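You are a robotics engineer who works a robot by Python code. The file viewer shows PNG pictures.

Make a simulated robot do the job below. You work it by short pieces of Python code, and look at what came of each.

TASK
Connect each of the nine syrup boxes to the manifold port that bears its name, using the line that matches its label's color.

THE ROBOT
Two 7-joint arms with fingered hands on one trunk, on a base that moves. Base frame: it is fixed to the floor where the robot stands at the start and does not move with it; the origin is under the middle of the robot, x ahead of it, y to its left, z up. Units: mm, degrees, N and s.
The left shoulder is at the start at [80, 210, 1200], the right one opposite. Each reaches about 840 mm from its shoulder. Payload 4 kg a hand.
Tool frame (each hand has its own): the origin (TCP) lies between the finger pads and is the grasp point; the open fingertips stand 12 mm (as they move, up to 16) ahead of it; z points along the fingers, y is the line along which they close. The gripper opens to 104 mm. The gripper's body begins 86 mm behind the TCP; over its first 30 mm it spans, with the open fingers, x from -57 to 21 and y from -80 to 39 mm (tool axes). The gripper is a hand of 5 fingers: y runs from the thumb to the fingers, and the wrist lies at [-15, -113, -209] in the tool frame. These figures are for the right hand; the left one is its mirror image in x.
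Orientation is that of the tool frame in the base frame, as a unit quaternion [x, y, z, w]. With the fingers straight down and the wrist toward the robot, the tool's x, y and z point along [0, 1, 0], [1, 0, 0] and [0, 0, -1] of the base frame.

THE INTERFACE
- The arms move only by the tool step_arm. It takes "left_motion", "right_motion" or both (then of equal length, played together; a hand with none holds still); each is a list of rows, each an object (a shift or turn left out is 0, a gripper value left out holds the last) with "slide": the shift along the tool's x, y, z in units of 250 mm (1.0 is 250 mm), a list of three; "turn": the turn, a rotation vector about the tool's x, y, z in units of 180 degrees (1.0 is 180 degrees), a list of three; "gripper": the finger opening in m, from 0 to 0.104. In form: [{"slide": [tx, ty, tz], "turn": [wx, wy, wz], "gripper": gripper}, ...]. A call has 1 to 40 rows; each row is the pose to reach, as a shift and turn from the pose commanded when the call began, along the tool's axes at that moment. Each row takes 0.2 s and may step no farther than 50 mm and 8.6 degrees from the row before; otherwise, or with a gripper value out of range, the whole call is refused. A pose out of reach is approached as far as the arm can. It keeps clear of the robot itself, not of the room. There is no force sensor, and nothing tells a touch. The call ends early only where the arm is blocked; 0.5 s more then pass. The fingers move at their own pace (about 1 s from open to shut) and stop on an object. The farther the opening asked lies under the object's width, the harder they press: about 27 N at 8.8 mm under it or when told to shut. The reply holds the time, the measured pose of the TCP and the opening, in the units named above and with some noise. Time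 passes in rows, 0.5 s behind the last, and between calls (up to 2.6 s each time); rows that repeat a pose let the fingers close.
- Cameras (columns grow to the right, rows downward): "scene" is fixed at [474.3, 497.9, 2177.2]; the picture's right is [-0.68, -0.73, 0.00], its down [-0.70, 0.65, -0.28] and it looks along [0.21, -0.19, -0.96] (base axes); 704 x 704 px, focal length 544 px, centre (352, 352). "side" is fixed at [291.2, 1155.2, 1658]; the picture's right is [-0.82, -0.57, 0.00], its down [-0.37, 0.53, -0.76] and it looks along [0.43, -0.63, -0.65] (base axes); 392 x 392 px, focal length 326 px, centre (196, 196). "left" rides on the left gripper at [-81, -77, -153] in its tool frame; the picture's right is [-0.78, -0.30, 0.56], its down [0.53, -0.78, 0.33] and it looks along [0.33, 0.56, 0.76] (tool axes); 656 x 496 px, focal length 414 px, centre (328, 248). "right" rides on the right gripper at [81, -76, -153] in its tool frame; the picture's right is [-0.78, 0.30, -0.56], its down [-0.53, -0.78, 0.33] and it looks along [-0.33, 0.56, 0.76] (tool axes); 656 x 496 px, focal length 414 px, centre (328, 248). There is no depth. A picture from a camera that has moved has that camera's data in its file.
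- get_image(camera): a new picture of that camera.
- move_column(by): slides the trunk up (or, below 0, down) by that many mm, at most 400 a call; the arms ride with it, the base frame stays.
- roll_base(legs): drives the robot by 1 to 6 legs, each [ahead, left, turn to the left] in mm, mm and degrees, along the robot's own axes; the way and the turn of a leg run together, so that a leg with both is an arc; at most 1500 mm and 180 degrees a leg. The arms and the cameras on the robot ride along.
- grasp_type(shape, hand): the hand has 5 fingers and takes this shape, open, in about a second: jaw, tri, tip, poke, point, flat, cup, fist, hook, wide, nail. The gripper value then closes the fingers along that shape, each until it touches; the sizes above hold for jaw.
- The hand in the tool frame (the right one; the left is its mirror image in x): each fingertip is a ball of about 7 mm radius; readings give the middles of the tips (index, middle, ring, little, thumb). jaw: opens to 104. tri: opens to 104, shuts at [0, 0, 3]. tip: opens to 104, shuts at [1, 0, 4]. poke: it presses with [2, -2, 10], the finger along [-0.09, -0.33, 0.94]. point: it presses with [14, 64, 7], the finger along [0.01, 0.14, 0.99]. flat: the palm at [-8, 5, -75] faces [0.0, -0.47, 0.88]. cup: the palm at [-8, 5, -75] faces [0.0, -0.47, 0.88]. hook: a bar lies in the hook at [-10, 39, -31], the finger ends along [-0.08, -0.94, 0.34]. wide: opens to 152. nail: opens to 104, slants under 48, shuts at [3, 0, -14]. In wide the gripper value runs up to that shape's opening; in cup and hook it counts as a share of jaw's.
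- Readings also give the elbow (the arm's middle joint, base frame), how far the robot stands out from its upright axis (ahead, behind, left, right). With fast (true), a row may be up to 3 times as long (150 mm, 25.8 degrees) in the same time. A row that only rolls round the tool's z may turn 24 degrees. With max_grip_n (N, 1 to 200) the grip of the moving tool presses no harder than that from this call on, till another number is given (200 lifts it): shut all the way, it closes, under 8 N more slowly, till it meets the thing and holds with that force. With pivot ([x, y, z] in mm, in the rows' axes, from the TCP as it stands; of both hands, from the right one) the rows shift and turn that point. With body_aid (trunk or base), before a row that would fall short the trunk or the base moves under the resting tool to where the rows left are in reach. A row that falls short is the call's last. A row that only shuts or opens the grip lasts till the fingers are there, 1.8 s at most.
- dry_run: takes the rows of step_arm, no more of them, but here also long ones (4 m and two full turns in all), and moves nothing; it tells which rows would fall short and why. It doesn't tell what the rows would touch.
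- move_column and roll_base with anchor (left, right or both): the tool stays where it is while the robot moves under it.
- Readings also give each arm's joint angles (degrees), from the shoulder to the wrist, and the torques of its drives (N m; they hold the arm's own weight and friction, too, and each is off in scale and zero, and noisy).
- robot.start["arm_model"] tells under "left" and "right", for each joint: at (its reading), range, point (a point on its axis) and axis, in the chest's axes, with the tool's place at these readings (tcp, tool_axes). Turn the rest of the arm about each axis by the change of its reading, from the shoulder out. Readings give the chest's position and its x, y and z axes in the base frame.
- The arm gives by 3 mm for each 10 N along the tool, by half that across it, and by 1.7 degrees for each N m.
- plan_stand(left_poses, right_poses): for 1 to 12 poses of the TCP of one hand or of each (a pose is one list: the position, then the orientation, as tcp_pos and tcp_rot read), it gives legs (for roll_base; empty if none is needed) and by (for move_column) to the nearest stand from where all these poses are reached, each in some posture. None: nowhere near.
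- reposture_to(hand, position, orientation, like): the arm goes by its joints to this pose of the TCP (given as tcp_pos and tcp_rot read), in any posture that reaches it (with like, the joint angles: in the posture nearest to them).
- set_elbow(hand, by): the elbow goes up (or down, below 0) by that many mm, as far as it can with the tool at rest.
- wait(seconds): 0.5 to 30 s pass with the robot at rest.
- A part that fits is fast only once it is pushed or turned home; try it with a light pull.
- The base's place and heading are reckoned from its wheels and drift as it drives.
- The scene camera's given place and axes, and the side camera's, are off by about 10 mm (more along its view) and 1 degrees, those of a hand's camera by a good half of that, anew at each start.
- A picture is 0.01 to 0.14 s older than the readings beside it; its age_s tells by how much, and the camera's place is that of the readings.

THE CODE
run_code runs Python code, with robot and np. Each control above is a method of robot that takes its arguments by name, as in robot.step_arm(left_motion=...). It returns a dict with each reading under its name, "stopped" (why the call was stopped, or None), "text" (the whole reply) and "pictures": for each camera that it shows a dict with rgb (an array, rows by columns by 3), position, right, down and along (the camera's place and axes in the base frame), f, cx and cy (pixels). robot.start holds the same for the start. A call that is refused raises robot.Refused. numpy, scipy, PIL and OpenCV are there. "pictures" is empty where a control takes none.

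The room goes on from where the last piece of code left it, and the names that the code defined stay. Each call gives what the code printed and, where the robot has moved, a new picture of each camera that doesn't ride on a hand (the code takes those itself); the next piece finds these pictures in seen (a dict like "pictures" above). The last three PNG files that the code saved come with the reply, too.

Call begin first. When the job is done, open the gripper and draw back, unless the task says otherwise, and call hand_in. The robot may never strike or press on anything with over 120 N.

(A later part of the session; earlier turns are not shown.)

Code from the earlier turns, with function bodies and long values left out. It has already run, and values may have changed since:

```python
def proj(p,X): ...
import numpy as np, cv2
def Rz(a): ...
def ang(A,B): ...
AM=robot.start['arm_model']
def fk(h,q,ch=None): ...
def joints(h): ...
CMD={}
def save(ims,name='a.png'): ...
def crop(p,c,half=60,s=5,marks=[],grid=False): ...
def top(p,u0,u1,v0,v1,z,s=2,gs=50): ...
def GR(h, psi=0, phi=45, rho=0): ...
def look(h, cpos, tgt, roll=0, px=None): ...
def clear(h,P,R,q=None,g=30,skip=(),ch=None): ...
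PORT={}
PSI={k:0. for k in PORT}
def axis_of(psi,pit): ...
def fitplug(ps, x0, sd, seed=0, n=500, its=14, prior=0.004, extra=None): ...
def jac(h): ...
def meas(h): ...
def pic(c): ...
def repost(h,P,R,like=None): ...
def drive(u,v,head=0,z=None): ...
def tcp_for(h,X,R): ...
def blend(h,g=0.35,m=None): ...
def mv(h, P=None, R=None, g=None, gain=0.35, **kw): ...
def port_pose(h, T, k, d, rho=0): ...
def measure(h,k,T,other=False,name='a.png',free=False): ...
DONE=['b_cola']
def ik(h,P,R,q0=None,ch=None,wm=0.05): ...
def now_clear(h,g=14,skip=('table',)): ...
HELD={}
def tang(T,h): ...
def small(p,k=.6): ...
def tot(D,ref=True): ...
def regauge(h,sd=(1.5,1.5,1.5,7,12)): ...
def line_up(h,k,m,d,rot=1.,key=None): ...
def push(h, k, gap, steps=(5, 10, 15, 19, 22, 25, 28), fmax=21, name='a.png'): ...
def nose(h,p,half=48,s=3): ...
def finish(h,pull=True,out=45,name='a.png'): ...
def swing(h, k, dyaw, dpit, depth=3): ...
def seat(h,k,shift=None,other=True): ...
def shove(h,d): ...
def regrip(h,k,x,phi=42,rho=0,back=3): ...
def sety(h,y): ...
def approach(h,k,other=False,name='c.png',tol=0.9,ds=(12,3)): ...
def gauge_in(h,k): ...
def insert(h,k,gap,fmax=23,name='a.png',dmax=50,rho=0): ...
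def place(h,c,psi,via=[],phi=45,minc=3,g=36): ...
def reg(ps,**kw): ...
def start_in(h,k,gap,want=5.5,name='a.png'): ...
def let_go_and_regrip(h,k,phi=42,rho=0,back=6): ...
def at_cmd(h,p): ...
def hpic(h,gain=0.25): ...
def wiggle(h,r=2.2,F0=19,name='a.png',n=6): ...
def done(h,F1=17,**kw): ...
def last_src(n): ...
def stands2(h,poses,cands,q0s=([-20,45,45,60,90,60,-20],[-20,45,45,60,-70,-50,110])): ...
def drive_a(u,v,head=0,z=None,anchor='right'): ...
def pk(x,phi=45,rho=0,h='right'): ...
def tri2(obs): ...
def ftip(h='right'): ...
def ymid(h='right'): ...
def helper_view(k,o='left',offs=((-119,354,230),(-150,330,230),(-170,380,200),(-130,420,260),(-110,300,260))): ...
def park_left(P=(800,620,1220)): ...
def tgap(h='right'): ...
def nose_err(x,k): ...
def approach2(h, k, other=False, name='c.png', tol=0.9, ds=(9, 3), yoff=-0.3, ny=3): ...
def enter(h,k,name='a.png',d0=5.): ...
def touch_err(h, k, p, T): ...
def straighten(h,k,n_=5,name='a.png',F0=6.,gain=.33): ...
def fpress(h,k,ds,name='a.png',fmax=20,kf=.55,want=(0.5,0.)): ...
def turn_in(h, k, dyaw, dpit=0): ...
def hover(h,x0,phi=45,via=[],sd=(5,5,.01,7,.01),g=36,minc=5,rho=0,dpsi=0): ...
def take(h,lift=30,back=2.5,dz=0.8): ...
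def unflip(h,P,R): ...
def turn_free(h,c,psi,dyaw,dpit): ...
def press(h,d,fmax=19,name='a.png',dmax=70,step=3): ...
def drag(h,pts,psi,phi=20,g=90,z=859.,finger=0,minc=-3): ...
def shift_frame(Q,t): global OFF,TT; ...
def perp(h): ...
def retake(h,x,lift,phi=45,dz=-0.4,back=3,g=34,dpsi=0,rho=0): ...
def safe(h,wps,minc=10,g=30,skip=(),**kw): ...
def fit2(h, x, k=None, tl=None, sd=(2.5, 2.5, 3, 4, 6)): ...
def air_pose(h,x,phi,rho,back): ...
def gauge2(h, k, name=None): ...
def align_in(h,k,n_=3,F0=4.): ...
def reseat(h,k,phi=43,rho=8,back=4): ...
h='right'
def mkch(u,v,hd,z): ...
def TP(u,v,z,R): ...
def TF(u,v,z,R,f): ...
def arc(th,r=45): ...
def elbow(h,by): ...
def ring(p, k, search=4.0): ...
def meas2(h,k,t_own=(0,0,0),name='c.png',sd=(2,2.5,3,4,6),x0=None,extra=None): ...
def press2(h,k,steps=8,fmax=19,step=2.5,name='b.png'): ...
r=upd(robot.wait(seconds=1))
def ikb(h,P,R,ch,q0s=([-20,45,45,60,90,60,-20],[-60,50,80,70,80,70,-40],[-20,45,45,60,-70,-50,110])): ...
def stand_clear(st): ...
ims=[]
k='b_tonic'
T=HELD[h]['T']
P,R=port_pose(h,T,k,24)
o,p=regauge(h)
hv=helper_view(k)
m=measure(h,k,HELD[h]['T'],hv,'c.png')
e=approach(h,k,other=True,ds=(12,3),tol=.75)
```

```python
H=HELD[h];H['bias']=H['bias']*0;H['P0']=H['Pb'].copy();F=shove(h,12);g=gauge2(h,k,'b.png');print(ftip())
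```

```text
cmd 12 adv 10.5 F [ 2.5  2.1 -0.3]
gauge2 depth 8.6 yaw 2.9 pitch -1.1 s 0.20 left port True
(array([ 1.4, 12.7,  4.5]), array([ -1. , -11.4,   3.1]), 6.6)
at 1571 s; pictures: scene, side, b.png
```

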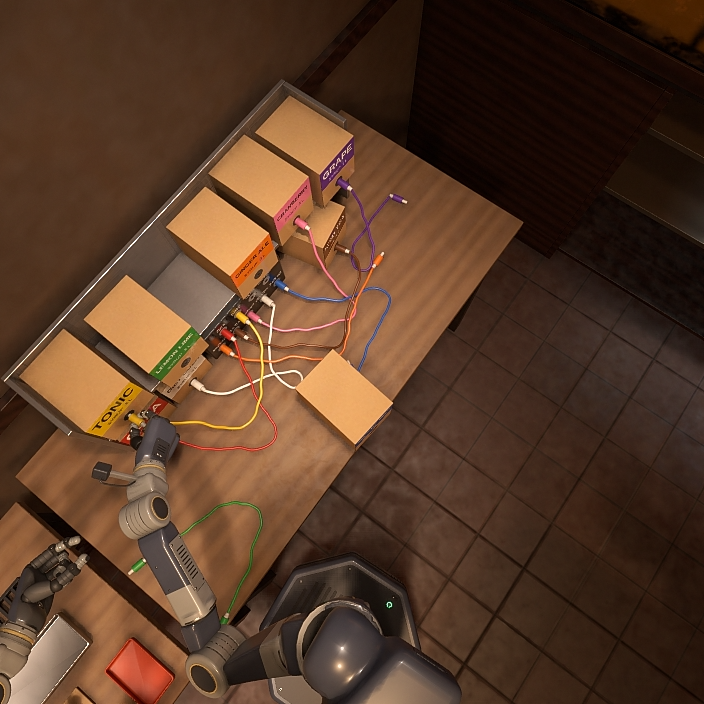

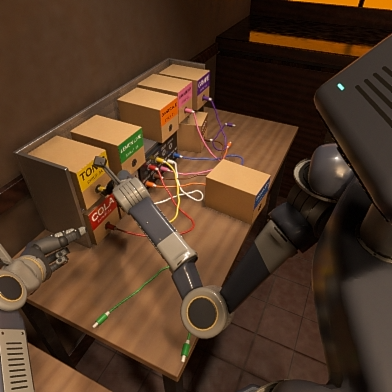

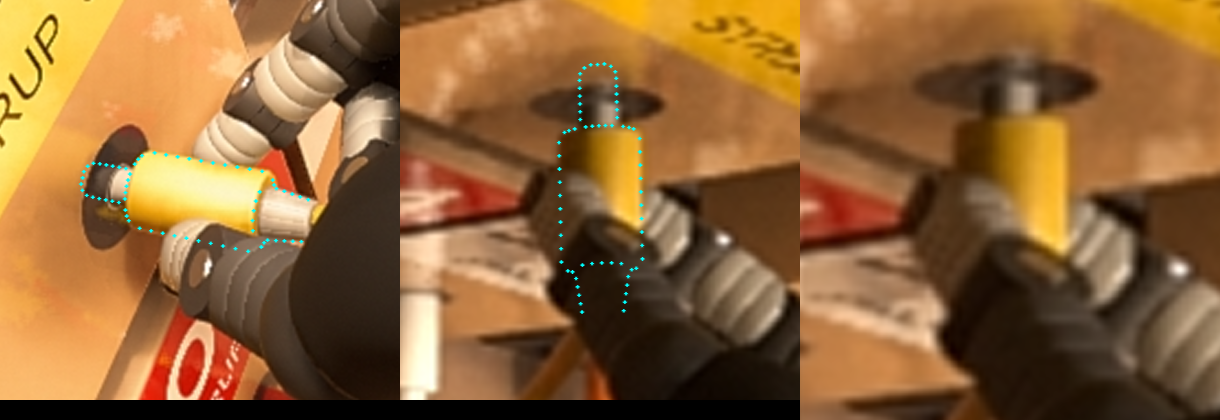

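```python
g=align_in(h,k);H['m']=dict(t=np.array([0.5,-2,1.3]));e=meas2(h,k,H['m']['t']);home=press2(h,k,steps=7,fmax=18)
```

```text
gauge2 depth 8.6 yaw 3.0 pitch -0.9 s 0.20 left port True
cmd 12.6 adv 9.1 F [ 4.5  2.  -0. ]
gauge2 depth 8.8 yaw 0.4 pitch 1.4 s 0.19 left port True
rings 0.72 0.83 [-1.  -2.9  0.9] nose [ 9.3 -2.2 -1.6] yaw -1.5 pitch 0.2 s 0.19 T [1.5 0.1 4.5] (50.8, 2.1) gap 24.1
cmd 15.1 adv 10.8 F [10.1  1.2 -1. ]
rings 0.71 0.80 [-1.9 -3.6  0.7] nose [ 8.9 -0.6  0.2] yaw 0.6 pitch 1.0 s 0.19 T [ 1.9 -1.   2.3] (50.0, 0.0) gap 24.3
cmd 17.6 adv 11.8 F [17.4  1.5 -0.7]
rings 0.73 0.85 [-2.3 -4.4  0.8] nose [ 9.  -0.6  0. ] yaw -0.6 pitch -0.4 s 0.17 T [ 0.7 -2.3  1.5] (51.4, 1.2) gap 23.2
cmd 20.1 adv 13.9 F [24.1  0.7 -2.8]
rings 0.76 0.82 [-2.6 -4.8  0.8] nose [ 9.2 -0.6  0.2] yaw 2.3 pitch -0.3 s 0.18 T [-0.1 -1.2 -0.1] (51.3, -1.9) gap 23.6
NOT home
at 1575 s; pictures: scene, side, c.png, b.png
```

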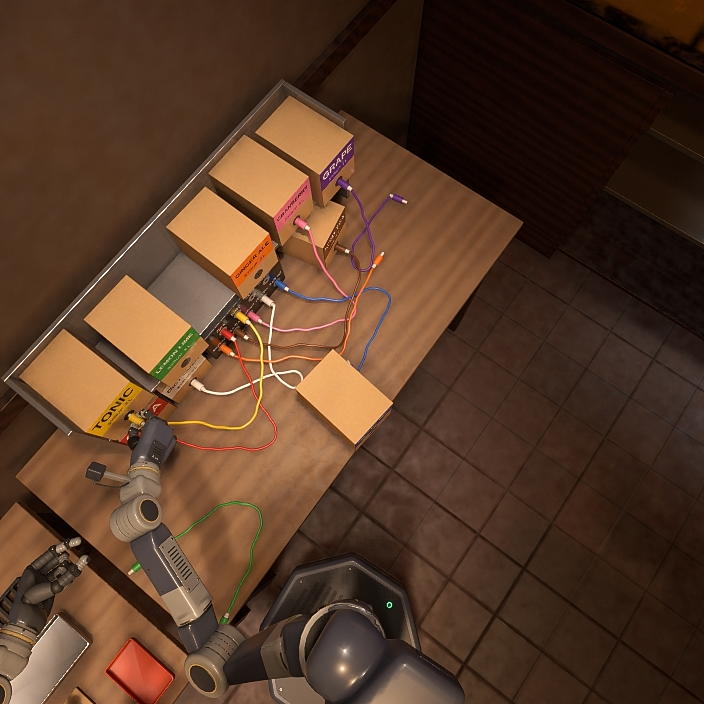

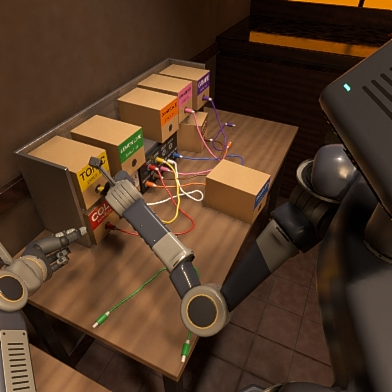

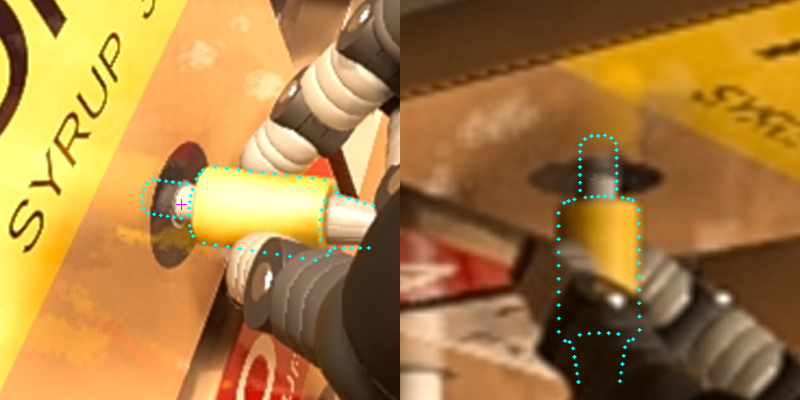

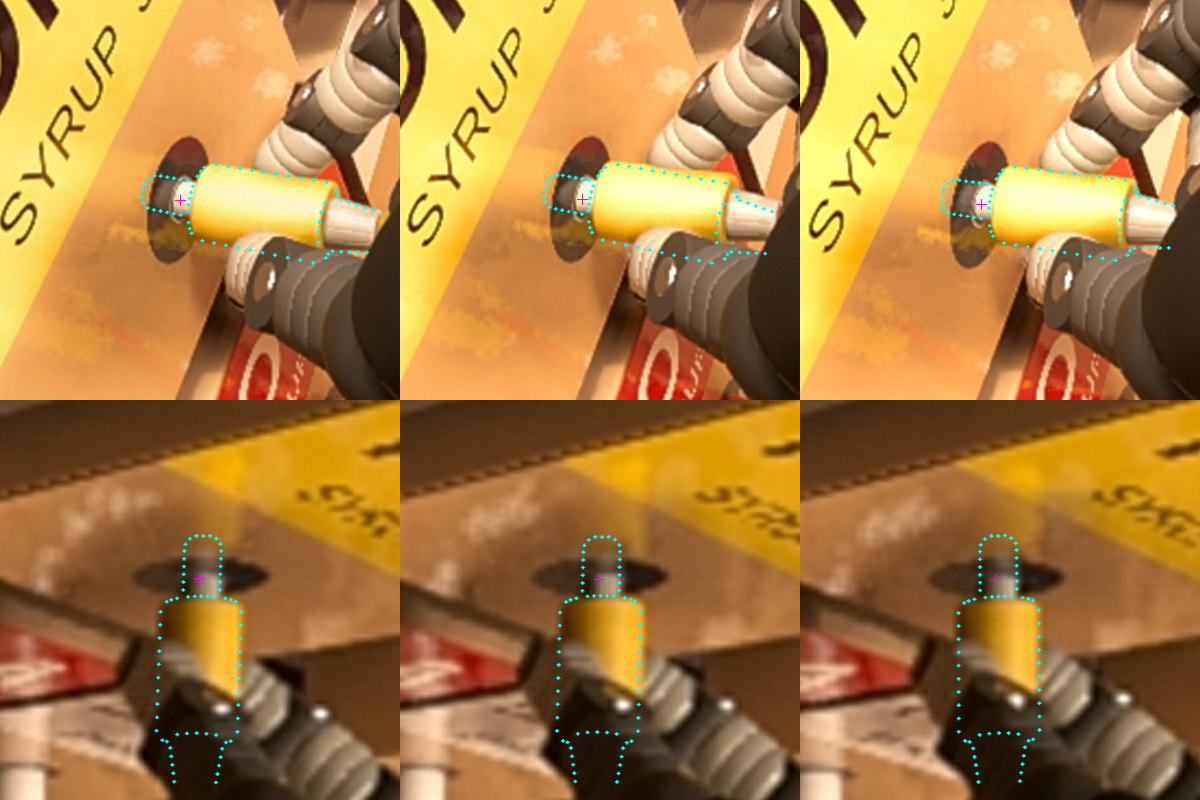

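```python
H['bias']=H['bias']*0;H['P0']=H['Pb'].copy();F=shove(h,13);H['dep']=9
d0=reseat(h,k,phi=45,rho=0,back=5);g=gauge2(h,k,'b.png');print(ftip())
```

```text
cmd 13 adv 13.4 F [12.   4.4 -3.9]
cmd 8.021327900127304 adv 12.0 F [ 2.3  5.6 -3.9]
free (array([ 8.4, -0.3,  0.6]), np.float64(-0.06740901514842867), np.float64(2.428826417709044)) 0.21
clear (13.2, 'tonic', 0)
w 10.3 [1.4, 10.9, 3.8] [0.3, -13.0, 1.7] F [ 0.1  1.7 -1. ]
cmd 9.4 adv 9.2 F [ 2.9  1.  -0.5]
      depth 5.4 (off 1.2 px) yaw -3.7 pitch -5.4 s 0.20 T [ 3.1 -1.3  5.1]
gap 23.9
gauge2 depth 8.8 yaw -0.0 pitch 2.8 s 0.21 left port True
(array([ 1.4, 10.9,  3.8]), array([  0.3, -13. ,   1.7]), 9.9)
at 1584 s; pictures: scene, side, c.png, b.png
```

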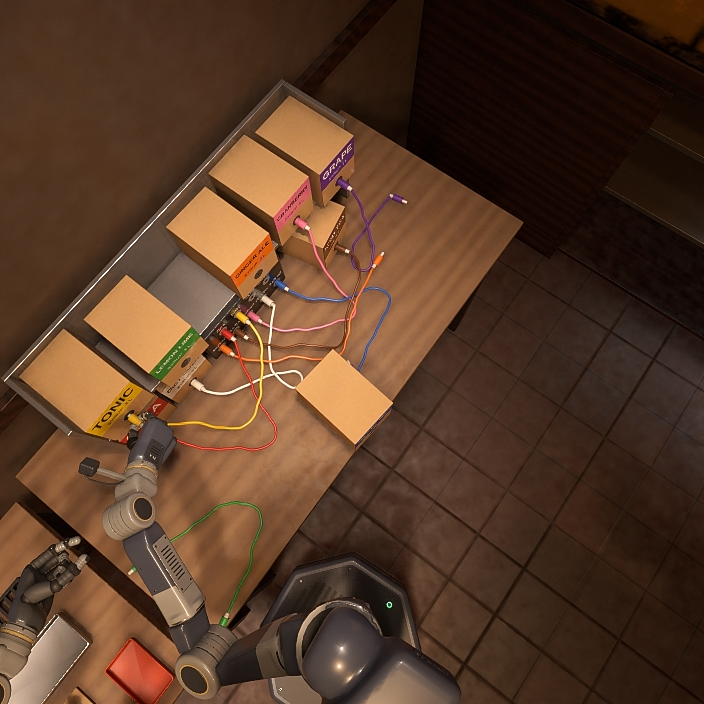

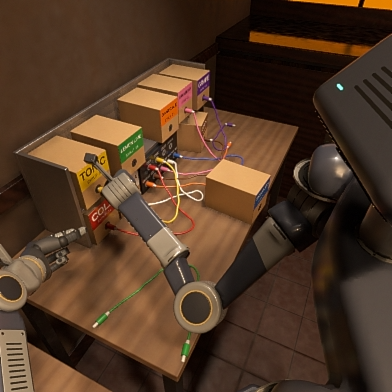

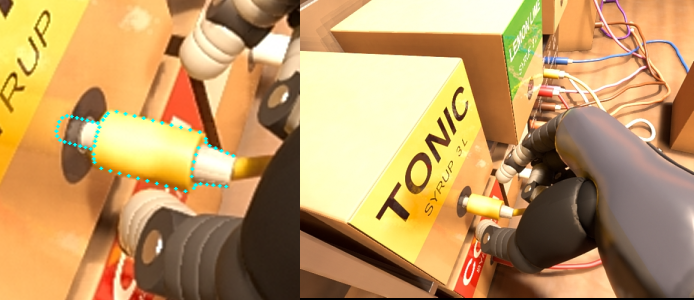

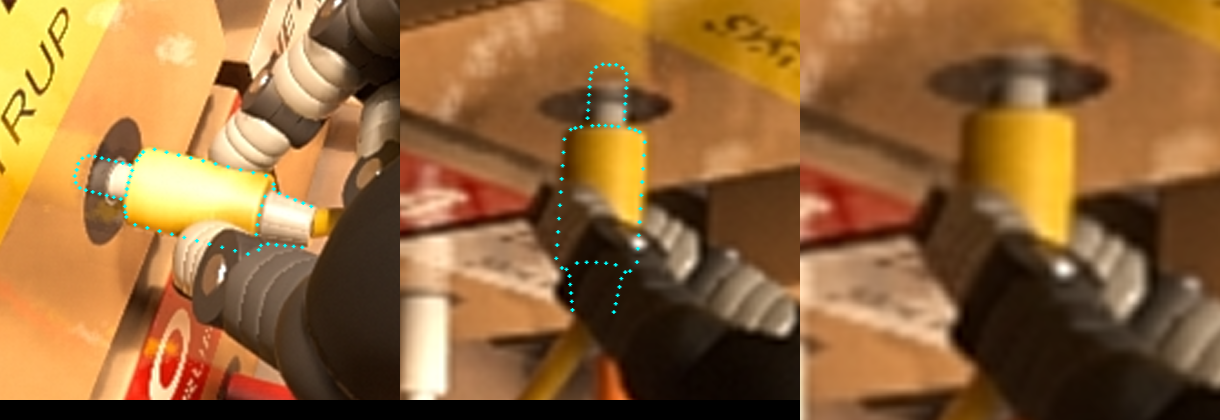

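```python
def press3(h,k,steps=8,fmax=20,step=2.5,name='b.png',p0=1.):
    H=HELD[h];Q=Rz(PSI[k]);ims=[];home=False;fb=fz=0;g=gauge2(h,k) or (H['dep'],0,p0)
    for i in range(steps):
        Fn=np.clip(H['F'][0]+4,0,16)
        fb=np.clip(fb+.22*np.clip(g[1],-4,4),-2.5,2.5);fz=np.clip(fz+.15*np.clip(g[2]-p0,-5,5),-2,2)
        H['bias']=Q@np.array([0,.1*Fn+fb,.08*Fn+fz]);H['P0']=H['Pb']+H['bias']
        F=shove(h,round(H['d']+step,1));g=gauge2(h,k) or g;H['dep']=g[0];p=pic(h);pl=pic('left')
        ims.append(np.vstack([crop(p,proj(p,PORT[k]-axis_of(PSI[k],0)*10),48,3),crop(pl,proj(pl,PORT[k]-axis_of(PSI[k],0)*10),24,6)]))
        if g[0]>12.6: home=True;break
        if F[0]>fmax:break
    save(ims[-5:],name);print('HOME' if home else 'NOT home','bias',H['bias'],'gap %.1f'%tgap(h),ftip(h));return home
H=HELD[h];H['dep']=8.8;home=press3(h,k)
```

```text
gauge2 depth 9.0 yaw 0.3 pitch 3.4 s 0.21 left port True
cmd 11.9 adv 10.8 F [ 7.5  0.8 -0.2]
gauge2 depth 9.5 yaw 1.0 pitch 1.8 s 0.20 left port True
cmd 14.4 adv 10.2 F [ 9.4  1.7 -0. ]
gauge2 depth 9.5 yaw 2.0 pitch 2.4 s 0.20 left port True
cmd 16.9 adv 11.4 F [11.6  2.5 -0.9]
gauge2 depth 10.7 yaw 2.2 pitch 2.3 s 0.19 left port True
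cmd 19.4 adv 15.3 F [6.4 4.3 0.1]
own: port not seen
cmd 21.9 adv 15.6 F [14.2  1.2 -0.8]
own: port not seen
cmd 24.4 adv 17.4 F [17.1  2.2  0.4]
own: port not seen
cmd 26.9 adv 18.9 F [18.1  1.2  1.5]
own: port not seen
cmd 29.4 adv 19.5 F [22.5 -0.1  0. ]
own: port not seen
NOT home bias [0.  4.1 2.9] gap 23.2 (array([ 1.4, 10.9,  3.8]), array([ -5.2, -12.3,   0.9]), 9.8)
at 1588 s; pictures: scene, side, b.png
```

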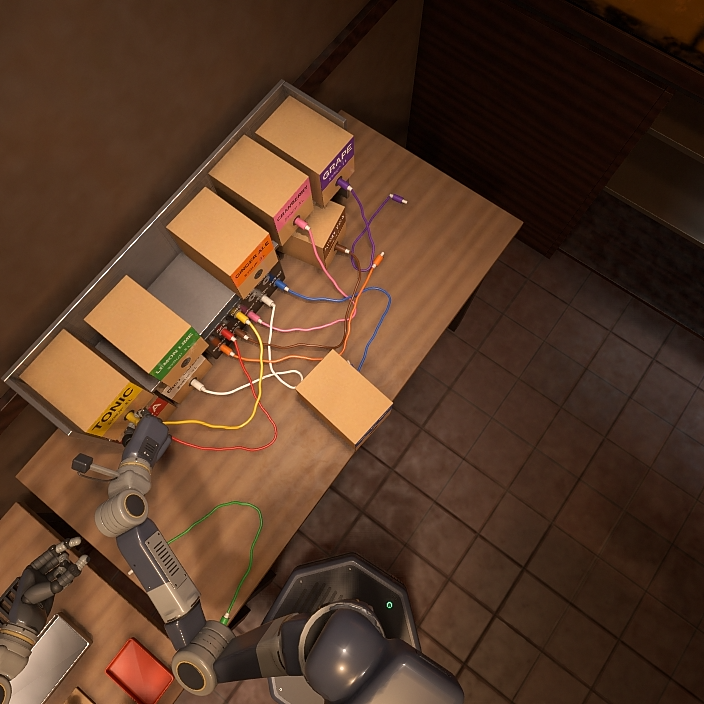

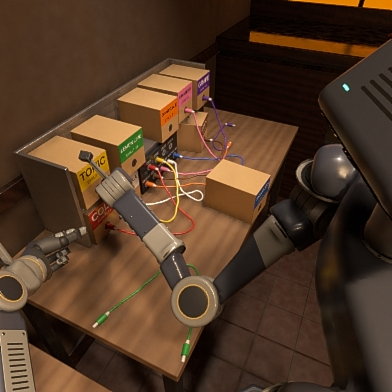

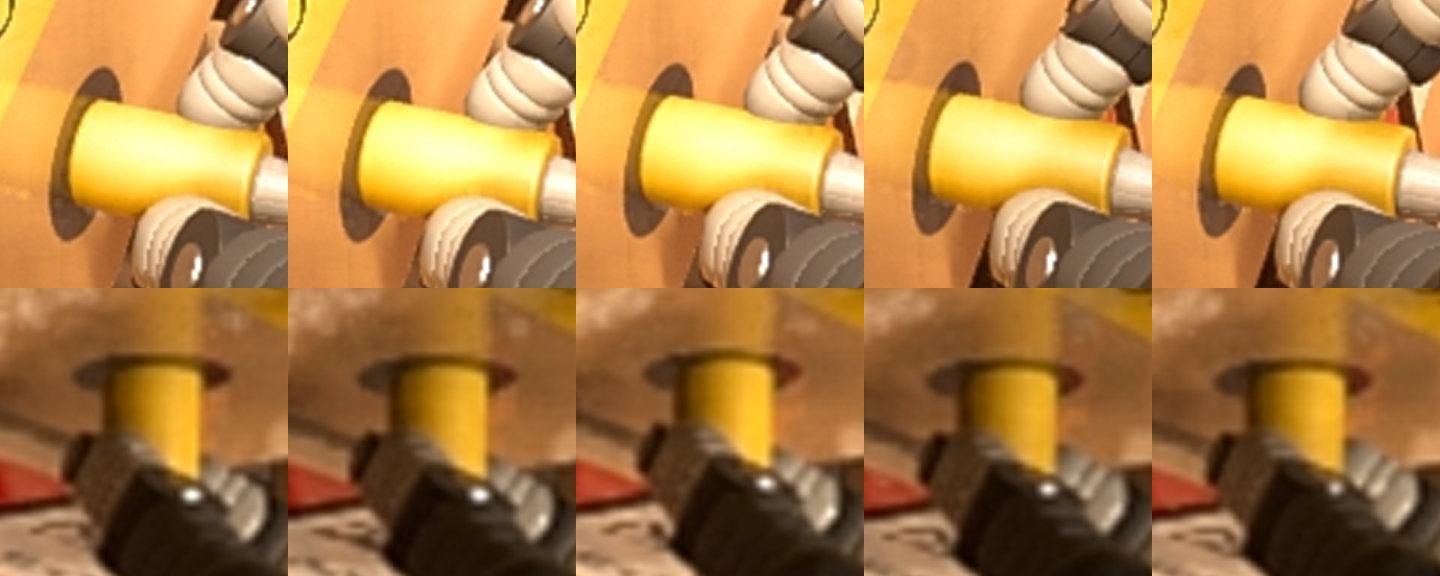

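```python
H['P0']=H['Pb']+H['bias']*.3;finish(h);DONE.append(k);print(DONE,len(DONE))
def press3(h,k,steps=8,fmax=20,step=2.5,name='b.png',p0=1.):
    H=HELD[h];Q=Rz(PSI[k]);ims=[];home=False;fb=fz=0;g=gauge2(h,k) or (H['dep'],0,p0)
    for i in range(steps):
        Fn=np.clip(H['F'][0]+4,0,16)
        fb=np.clip(fb+.22*np.clip(g[1],-4,4),-2.5,2.5);fz=np.clip(fz+.15*np.clip(g[2]-p0,-5,5),-2,2)
        H['bias']=Q@np.array([0,.1*Fn+fb,.08*Fn+fz]);H['P0']=H['Pb']+H['bias']
        F=shove(h,round(H['d']+step,1));g2=gauge2(h,k);p=pic(h);pl=pic('left')
        ims.append(np.vstack([crop(p,proj(p,PORT[k]-axis_of(PSI[k],0)*10),48,3),crop(pl,proj(pl,PORT[k]-axis_of(PSI[k],0)*10),24,6)]))
        if g2 is None:
            home=bool(gauge_in(h,k)[0]>12.2);break
        g=g2;H['dep']=g[0]
        if g[0]>12.6: home=True;break
        if F[0]>fmax:break
    save(ims[-5:],name);print('HOME' if home else 'NOT home','bias',H['bias'],'gap %.1f'%tgap(h),ftip(h));return home
```

```text
eased [ 0.8  2.2 -3.6] adv 17.6
pull [-4.3  2.  -2.1] adv 17.9
['b_cola', 'm_cran', 'b_cran', 'b_diet', 'm_diet', 'm_sour', 'b_tea', 'm_tea', 'b_grape', 'm_ginger', 'm_cola', 'm_tonic', 'b_tonic'] 13
at 1593 s; pictures: scene, side, a.png
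```

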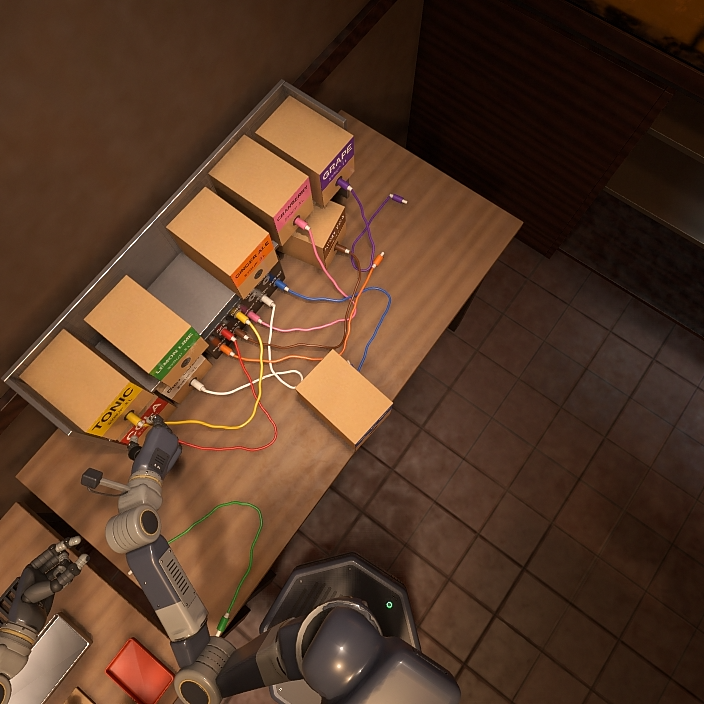

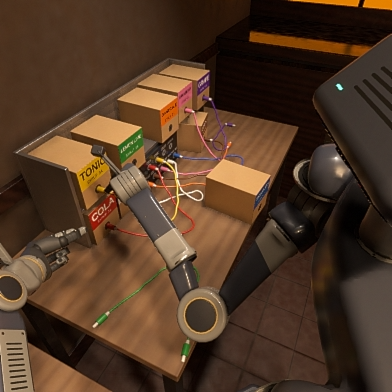

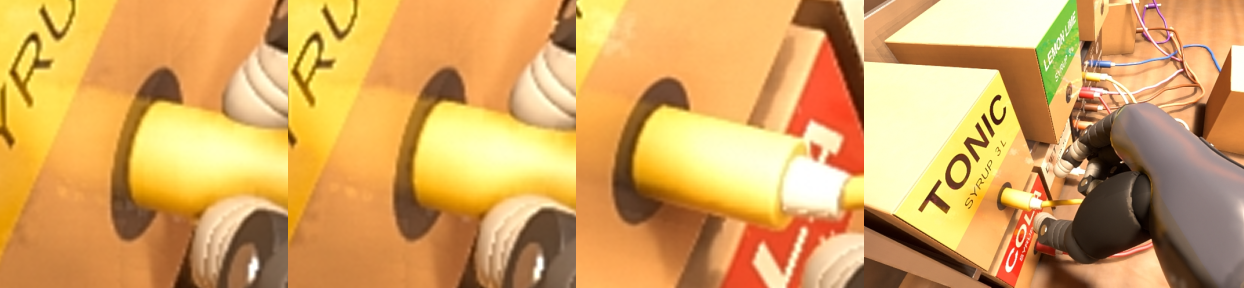

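```python
park_left((760,960,1280))
safe(h,[(CMD[h][0]+[-50,10,10],CMD[h][1]),(np.array([860,700,1000.]),GR(h,10,35))],minc=15);blend(h,.6);print(joints(h))
pl=pic('left');ps=pic('scene')
save([top(ps,620,960,500,860,858,s=3)],'c.png')
for cp,tg in [((800,830,1030),(880,790,858)),((700,830,1040),(655,770,858))]:
    for ro in range(-180,180,30):
        P,R=look(h,cp,tg,ro);q,e,m_=ik(h,P,R)
        if e<1: print(cp,ro,P,round(m_),clear(h,P,R,q),round(ang(R,CMD[h][1])))
```

```text
check left clear (75.0, 'tower', 17, array([ 785.3,  939.9, 1263.1])) margin 33 ikerr 0.0 qend [ 64.6  77.8 -48.5  99.7 121.4 -82.2  80.4]
check right clear (66.5, 'tonic', 0, array([ 970.2,  552.5, 1077.9])) margin 23 ikerr 0.0 qend [-71.7  34.   49.  104.3 109.9  91.6 -86.5]
[-85.   48.5  71.6 104.9  96.9  75.8 -90.4]
(800, 830, 1030) -180 [938.2 808.  902.7] 43 (0.1, 'trays', 5) 152
(800, 830, 1030) -60 [844.8 726.3 878.2] 0 (13.2, 'table', 0) 90
(800, 830, 1030) -30 [818.1 746.8 861. ] 26 (-3.7, 'table', 1) 61
(800, 830, 1030) 0 [805.8 779.9 847.6] 12 (-20.1, 'table', 1) 35
(800, 830, 1030) 30 [811.3 816.9 841.6] 10 (-30.2, 'table', 1) 20
(800, 830, 1030) 60 [833.1 847.7 844.5] 16 (-17.0, 'trays', 7) 37
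(800, 830, 1030) 90 [865.3 864.1 855.7] 26 (-30.3, 'trays', 12) 65
(800, 830, 1030) 120 [899.3 861.7 872. ] 36 (-27.5, 'trays', 9) 93
(800, 830, 1030) 150 [926.  841.2 889.2] 42 (-18.0, 'trays', 6) 123
(700, 830, 1040) -120 [598.8 746.1 903.9] 6 (33.5, 'table', 0) 75
(700, 830, 1040) -90 [589.  781.4 894.7] 1 (36.3, 'table', 0) 55
(700, 830, 1040) -60 [598.2 815.5 881.2] 0 (28.4, 'table', 0) 46
(700, 830, 1040) -30 [624.  839.2 867. ] 4 (-3.5, 'trays', 2) 54
(700, 830, 1040) 0 [659.5 846.2 855.9] 13 (-8.4, 'trays', 7) 74
(700, 830, 1040) 30 [695.1 834.6 850.9] 14 (-26.8, 'trays', 10) 98
(700, 830, 1040) 60 [721.4 807.5 853.3] 15 (-19.5, 'trays', 10) 125
(700, 830, 1040) 90 [731.2 772.2 862.5] 16 (-15.6, 'table', 1) 152
(700, 830, 1040) 120 [722.  738.1 876.1] 17 (-2.9, 'table', 1) 180
at 1597 s; pictures: scene, side, c.png
```

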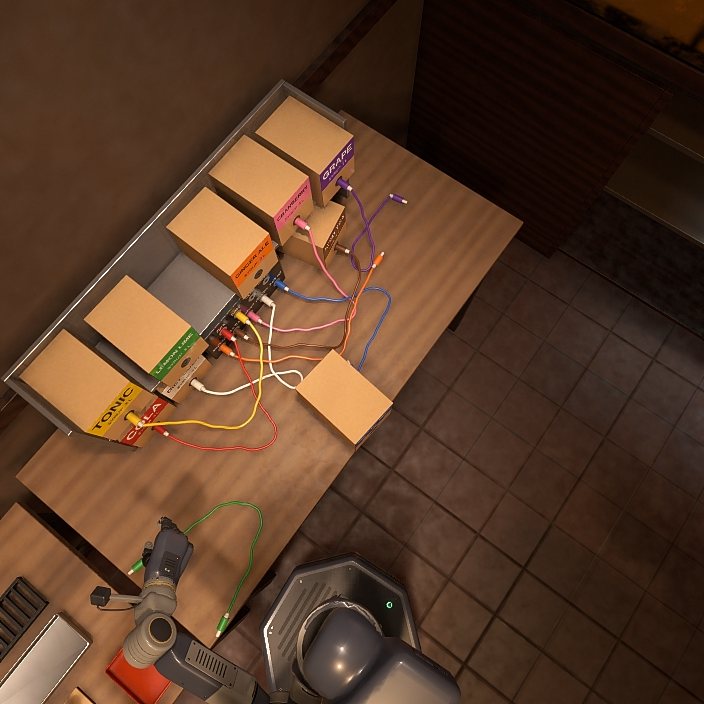

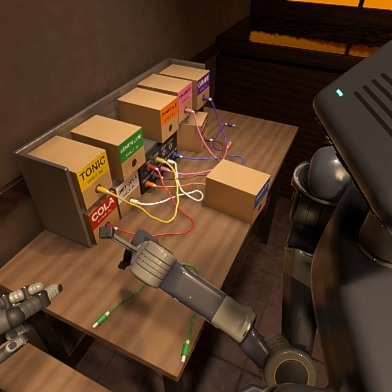

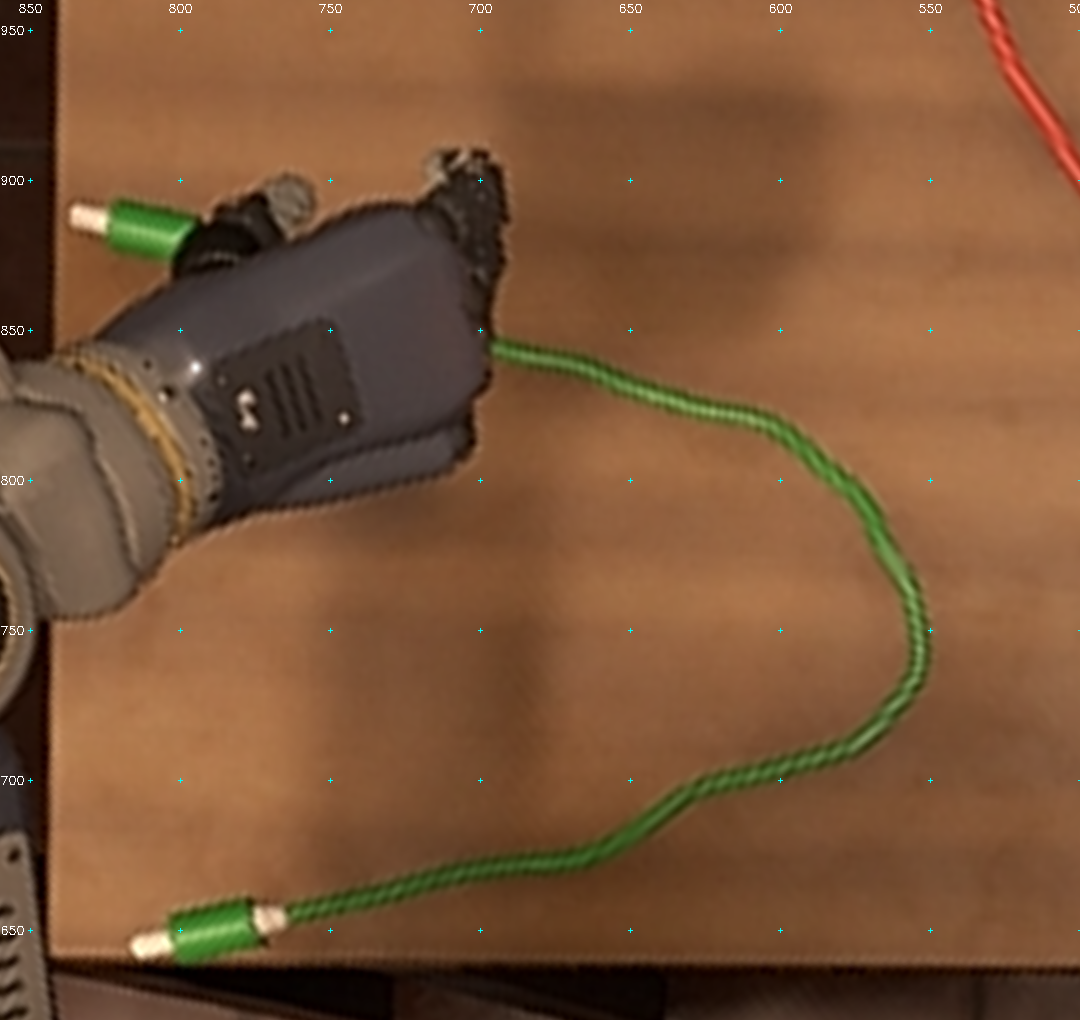

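```python
def ikall(h,P,R,ch):
    out=[ik(h,P,R,q0,ch) for q0 in ([-20,45,45,60,90,60,-20],[-30,-20,-20,80,60,40,0],[-20,-30,0,90,120,50,-60],[-20,-30,0,90,-60,-50,110])]
    out.sort(key=lambda t:(t[1]>1,-t[2] if t[1]<=1 else t[1]));return out[0]
poses=[(tcp_for(h,np.array(c+(858.,)),GR(h,a,45)),GR(h,a,45)) for c,a in(((883,806),77),((650,788),102))]
for P,R in poses: print(P,clear(h,P,R,None,30,skip=('table',)))
print(AM[h]['range'])
for st in [(355,780,5,1240),(300,780,5,1260),(220,780,5,1260),(300,640,0,1260),(220,640,0,1260),(300,640,30,1260),(220,560,30,1260),(300,500,40,1260)]:
    out=[]
    for P,R in poses:
        ch=mkch(*st);q,e,m=ikall(h,P,R,ch);el=fk(h,q,ch)[2][3];out.append('%4.1f/%3d %s el %s'%(e,m,np.round(q),np.round(el)))
    print(st,' | '.join(out))
```

```text
[882.4 803.2 859.4] (33.4, 'table2', 2)
[650.6 785.2 859.4] (46.7, 'table2', 0)
[[-107.0, 107.0], [-66.0, 124.0], [-147.0, 147.0], [2.0, 147.0], [-164.0, 164.0], [-115.0, 115.0], [-172.0, 172.0]]
(355, 780, 5, 1240)  0.0/ 54 [-12.   5.  -2.  92.  14. -43.  42.] el [457. 578. 940.] |  0.0/ 28 [-33. -33.  13. 118.  45. -40.  11.] el [ 305.  470. 1000.]
(300, 780, 5, 1260)  0.0/ 69 [-10.  14.  -2.  78.  19. -39.  36.] el [449. 591. 965.] |  0.0/ 38 [-27. -21.  16. 108.  49. -48.   3.] el [286. 515. 987.]
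(220, 780, 5, 1260)  0.1/ 55 [ -2.  30. -10.  58.  26. -34.  33.] el [447. 591. 991.] |  0.1/ 50 [-46.  -5.  41.  97.  48. -56.   1.] el [279. 553. 963.]
(300, 640, 0, 1260)  0.0/ 55 [-26.  31. -15.  57.  -5. -32.  75.] el [503. 484. 993.] |  0.0/ 51 [-24.  -3. -18.  96.  17. -39.  37.] el [348. 410. 962.]
(220, 640, 0, 1260)  0.1/ 29 [-26.  47. -11.  31.   5. -22.  63.] el [ 484.  516. 1041.] |  0.0/ 63 [-21.  10. -14.  84.  28. -42.  27.] el [327. 436. 961.]
(300, 640, 30, 1260)  0.0/ 61 [ -4.   8.   1.  86.  -5. -38.  65.] el [488. 508. 960.] |  0.0/ 35 [  1. -27. -11. 112.  20. -33.  28.] el [ 338.  419. 1003.]
(220, 560, 30, 1260)  0.0/ 56 [ -3.  29.  -6.  58. -10. -33.  75.] el [502. 486. 989.] |  0.0/ 51 [-10.  -3.  -6.  96.  12. -38.  44.] el [365. 391. 962.]
(300, 500, 40, 1260)  0.0/ 71 [ -9.  18.  -0.  73. -25. -40.  90.] el [543. 445. 969.] |  0.0/ 46 [-28.  -9.  -2. 101. -20. -39.  83.] el [470. 326. 967.]
at 1597 s; pictures: none, as the robot has not moved
```

```python
safe(h,[(np.array([800,720,1060.]),GR(h,30,40))],minc=25);blend(h,.6);print(joints(h))
P,R=np.array([790,720,1040.]),GR(h,70,45);q,e,m_=ik(h,P,R,[-12,5,-2,92,14,-43,42]);print(q,e,m_,clear(h,P,R,q))
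r=repost(h,P,R,like=q);print(r['stopped'],joints(h),meas(h)[0],fk(h,joints(h))[2][3])
ok=hover(h,(883,806,858,77),45,g=32,sd=(7,7,.01,7,.01));p=HELD[h].get('p')
if p is not None: pG1=p;xG1=HELD[h]['x']
mv(h,CMD[h][0]+[0,-45,25]+np.array([-18,0,0]),step=15);pG1b=hpic(h);save([crop(pG1b,proj(pG1b,xG1[:3]-axis_of(77,0)*25),90,4)],'b.png')
```

```text
check right clear (154.4, 'table', 1, array([ 839.4,  707. , 1020. ])) margin 18 ikerr 0.0 qend [ -87.8   31.4   55.1  127.2  117.2   90.3 -107.2]
[ -98.8   45.7   71.1  127.6  109.7   76.3 -113.9]
[ -5.2   3.3   1.3 136.1  11.9 -84.8  49.6] 0.013852511009058276 10.859215775559989 (136.1, 'table', 21)
Traceback (most recent call last):
  File "code302", line 3, in <module>
    r=repost(h,P,R,like=q);print(r['stopped'],joints(h),meas(h)[0],fk(h,joints(h))[2][3])
Refused: it found no way there; nothing moved
at 1599 s; pictures: scene, side
```

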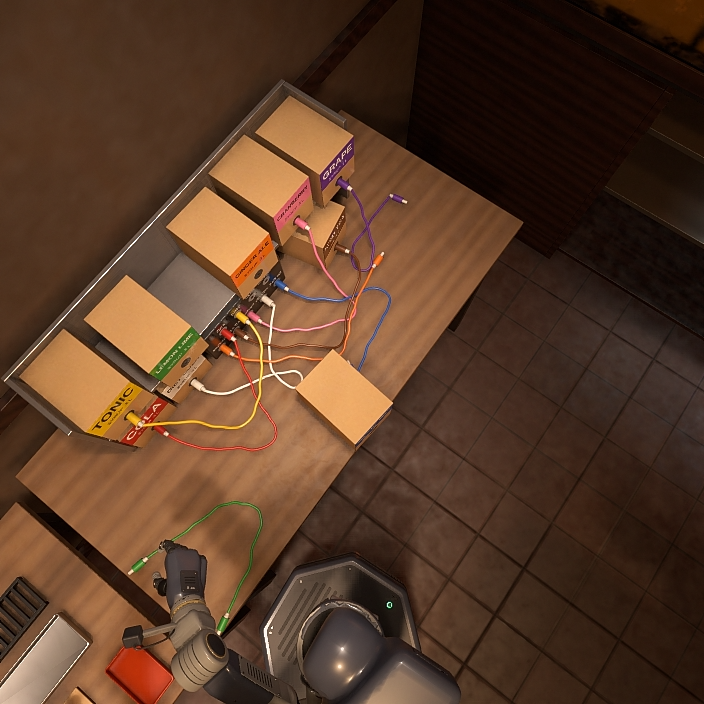

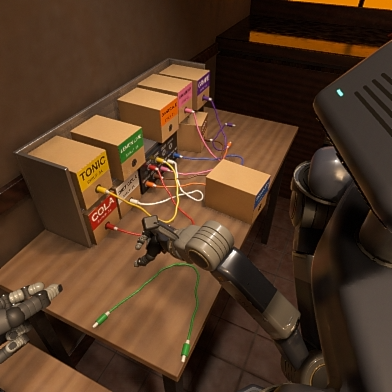

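```python
st=(290,780,5,1260);print(stand_clear(st));drive(*st)
print(joints(h),meas(h)[0])
q=joints(h)
for P,psi,ph in [((860,720,1000),30,45),((900,720,980),40,45),((900,720,960),45,45),((900,720,960),45,35),((900,720,960),55,35),((900,720,960),55,25),((880,700,950),35,50)]:
    R=GR(h,psi,ph);q,e,m_=ik(h,np.array(P,float),R,q);q2,e2,m2=ik(h,np.array(P,float),R,[-10,14,-2,78,19,-39,36]);print(P,psi,ph,q,round(e,1),'|',q2,round(e2,1))
```

```text
{'left': ((149.8, 'tower', 17), array([ 692.,  956., 1303.]), array([ 418., 1285., 1216.])), 'right': ((221.6, 'table', 1), array([ 729.,  714., 1087.]), array([ 317.,  777., 1046.]))}
chest [ 289.4  781.3 1259.4] 4.9
[ -98.5   46.1   70.7  127.6  109.4   76.4 -114.2] [ 731.8  713.3 1087.4]
(860, 720, 1000) 30 45 [ -77.5   38.5   73.3  102.   126.1   55.9 -104.3] 0.0 | [-21.6  18.3  -3.8 102.  -37.  -78.7  99.6] 0.0
(900, 720, 980) 40 45 [ -64.1   35.3   67.    95.6  144.3   52.1 -118.9] 0.0 | [-16.8  19.8   0.3  95.5 -25.4 -65.4  87. ] 0.0
(900, 720, 960) 45 45 [ -61.    30.1   64.6   94.4  154.1   50.8 -123.5] 0.0 | [-14.7  17.3   1.1  94.4 -19.7 -59.3  80.9] 0.0
(900, 720, 960) 45 35 [ -56.7   35.8   59.2   91.5  144.3   59.7 -125.9] 0.0 | [-14.8  23.7  -1.   91.5 -22.  -71.2  76.6] 0.0
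(900, 720, 960) 55 35 [ -52.4   34.8   59.    92.6  157.6   60.9 -141.6] 0.0 | [-10.6  22.9  -0.4  92.6 -10.9 -67.5  62.7] 0.0
(900, 720, 960) 55 25 [ -49.7   39.4   53.5   88.5  146.3   67.3 -141.3] 0.0 | [-11.5  28.9  -3.1  88.5 -16.  -77.3  61. ] 0.0
(880, 700, 950) 35 50 [-65.5  17.6  58.9  97.5 144.5  50.1 -94.3] 0.0 | [-15.9  10.5  -1.2  97.5 -31.9 -57.6  99.4] 0.0
at 1601 s; pictures: scene, side
```

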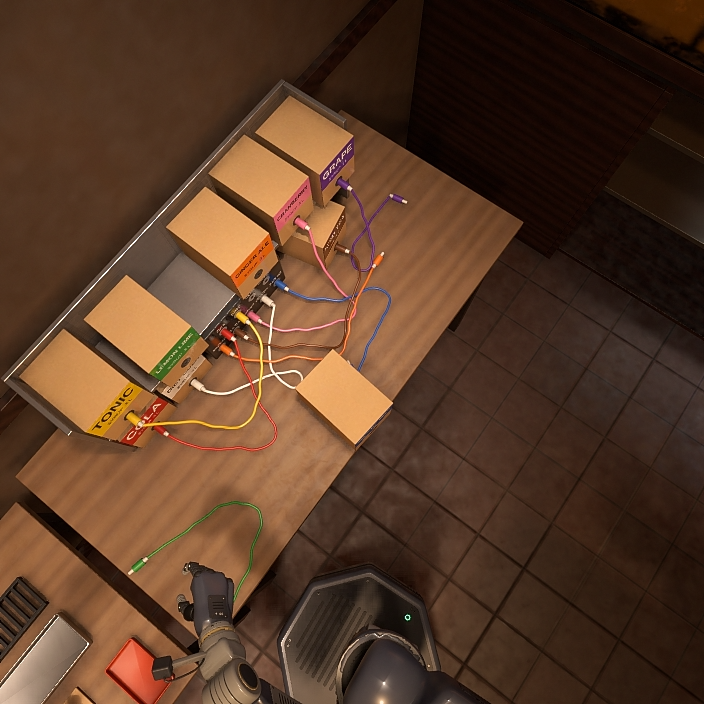

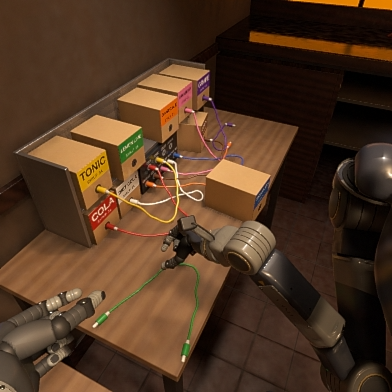

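```python
def flip_pose(h,Ps,psis,phis):
    best=None;q0=joints(h)
    for P in Ps:
        for psi in psis:
            for ph in phis:
                R=GR(h,psi,ph);q,e,m_=ik(h,np.array(P,float),R,q0)
                if e>1: continue
                c=clear(h,np.array(P,float),R,q)[0]
                if c<70: continue
                s=abs(abs(q[5])-12)
                if best is None or s<best[0]: best=(s,np.array(P,float),R,q,psi,ph,c)
    return best
b=flip_pose(h,[(880,720,1080),(900,740,1030)],(20,35,50),(60,75,90,105));print(b[0],b[1],b[3:],)
unflip(h,b[1],b[2]);print(joints(h),meas(h)[0])
```

```text
1.3388848027864757 [ 880.  720. 1080.] (array([-90. ,  22.2,  87.6, 102.6, 138.1,  13.3, -71.3]), 35, 90, 154.8)
check right clear (148.4, 'table', 24, array([ 880.,  720., 1080.])) margin 13 ikerr 0.0 qend [-70.    7.   55.3 102.6 121.9  25.9 -40.7]
unflip None [-91.5  24.7  91.  102.9 -35.1 -11.2  99.8]
[-91.5  24.7  91.  102.9 -35.1 -11.2  99.8] [ 880.5  719.7 1079.9]
at 1608 s; pictures: scene, side
```

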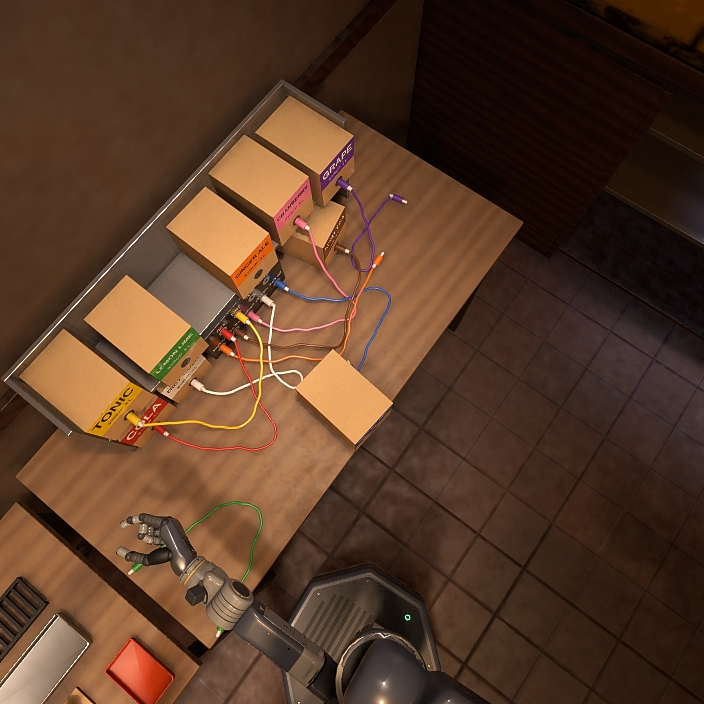

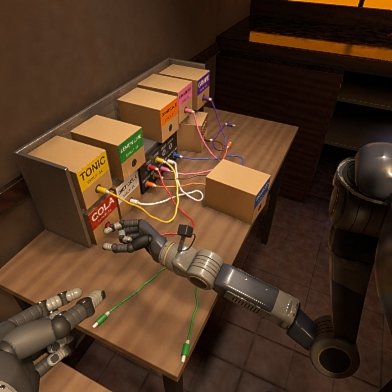

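```python
R=GR(h,77,45);c1=np.array([883,806,858.]);a=axis_of(77,0)
safe(h,[(np.array([860,740,1010.]),GR(h,55,50)),(tcp_for(h,c1,R)-a*75+[0,0,50],R)],minc=15,g=34);blend(h,.7);print(joints(h),fk(h,joints(h))[2][3])
p1=hpic(h);xG1,s=fitplug([p1],np.r_[c1,77,0],(8,8,.01,7,.01));print(xG1,s)
R=GR(h,100,45);c2=np.array([650,788,858.]);a=axis_of(100,0)
safe(h,[(np.array([760,720,930.]),GR(h,90,45)),(tcp_for(h,c2,R)-a*75+[0,0,50],R)],minc=15,g=34);blend(h,.7);print(joints(h),fk(h,joints(h))[2][3])
p2=hpic(h);xG2,s=fitplug([p2],np.r_[c2,101,0],(8,8,.01,7,.01));print(xG2,s)
save([crop(p1,proj(p1,xG1[:3]-axis_of(xG1[3],0)*22),80,4),crop(p2,proj(p2,xG2[:3]-axis_of(xG2[3],0)*22),80,4)],'b.png');save([p1,p2],'c.png')
```

```text
check right clear (43.2, 'table', 1, array([865.5, 730.2, 909.4])) margin 22 ikerr 0.0 qend [-31.5  15.5  39.5  89.5  24.1 -56.2  17.3]
[-42.4  18.4  54.3  90.   22.4 -57.9  12.6] [429.7 648.1 972.1]
[880.2 808.3 858.   77.7  -0. ] 0.5052975031061913
check right clear (43.2, 'table', 1, array([663.5, 711.4, 909.4])) margin 33 ikerr 0.0 qend [-24.6 -17.7  32.2 114.3  55.6 -66.5  -0.6]
[-45.5 -23.9  45.6 115.2  58.2 -58.8   6.2] [287.7 483.1 992.6]
[648.5 785.4 858.  102.9   0. ] 0.4971861218902426
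at 1612 s; pictures: scene, side, b.png, c.png
```

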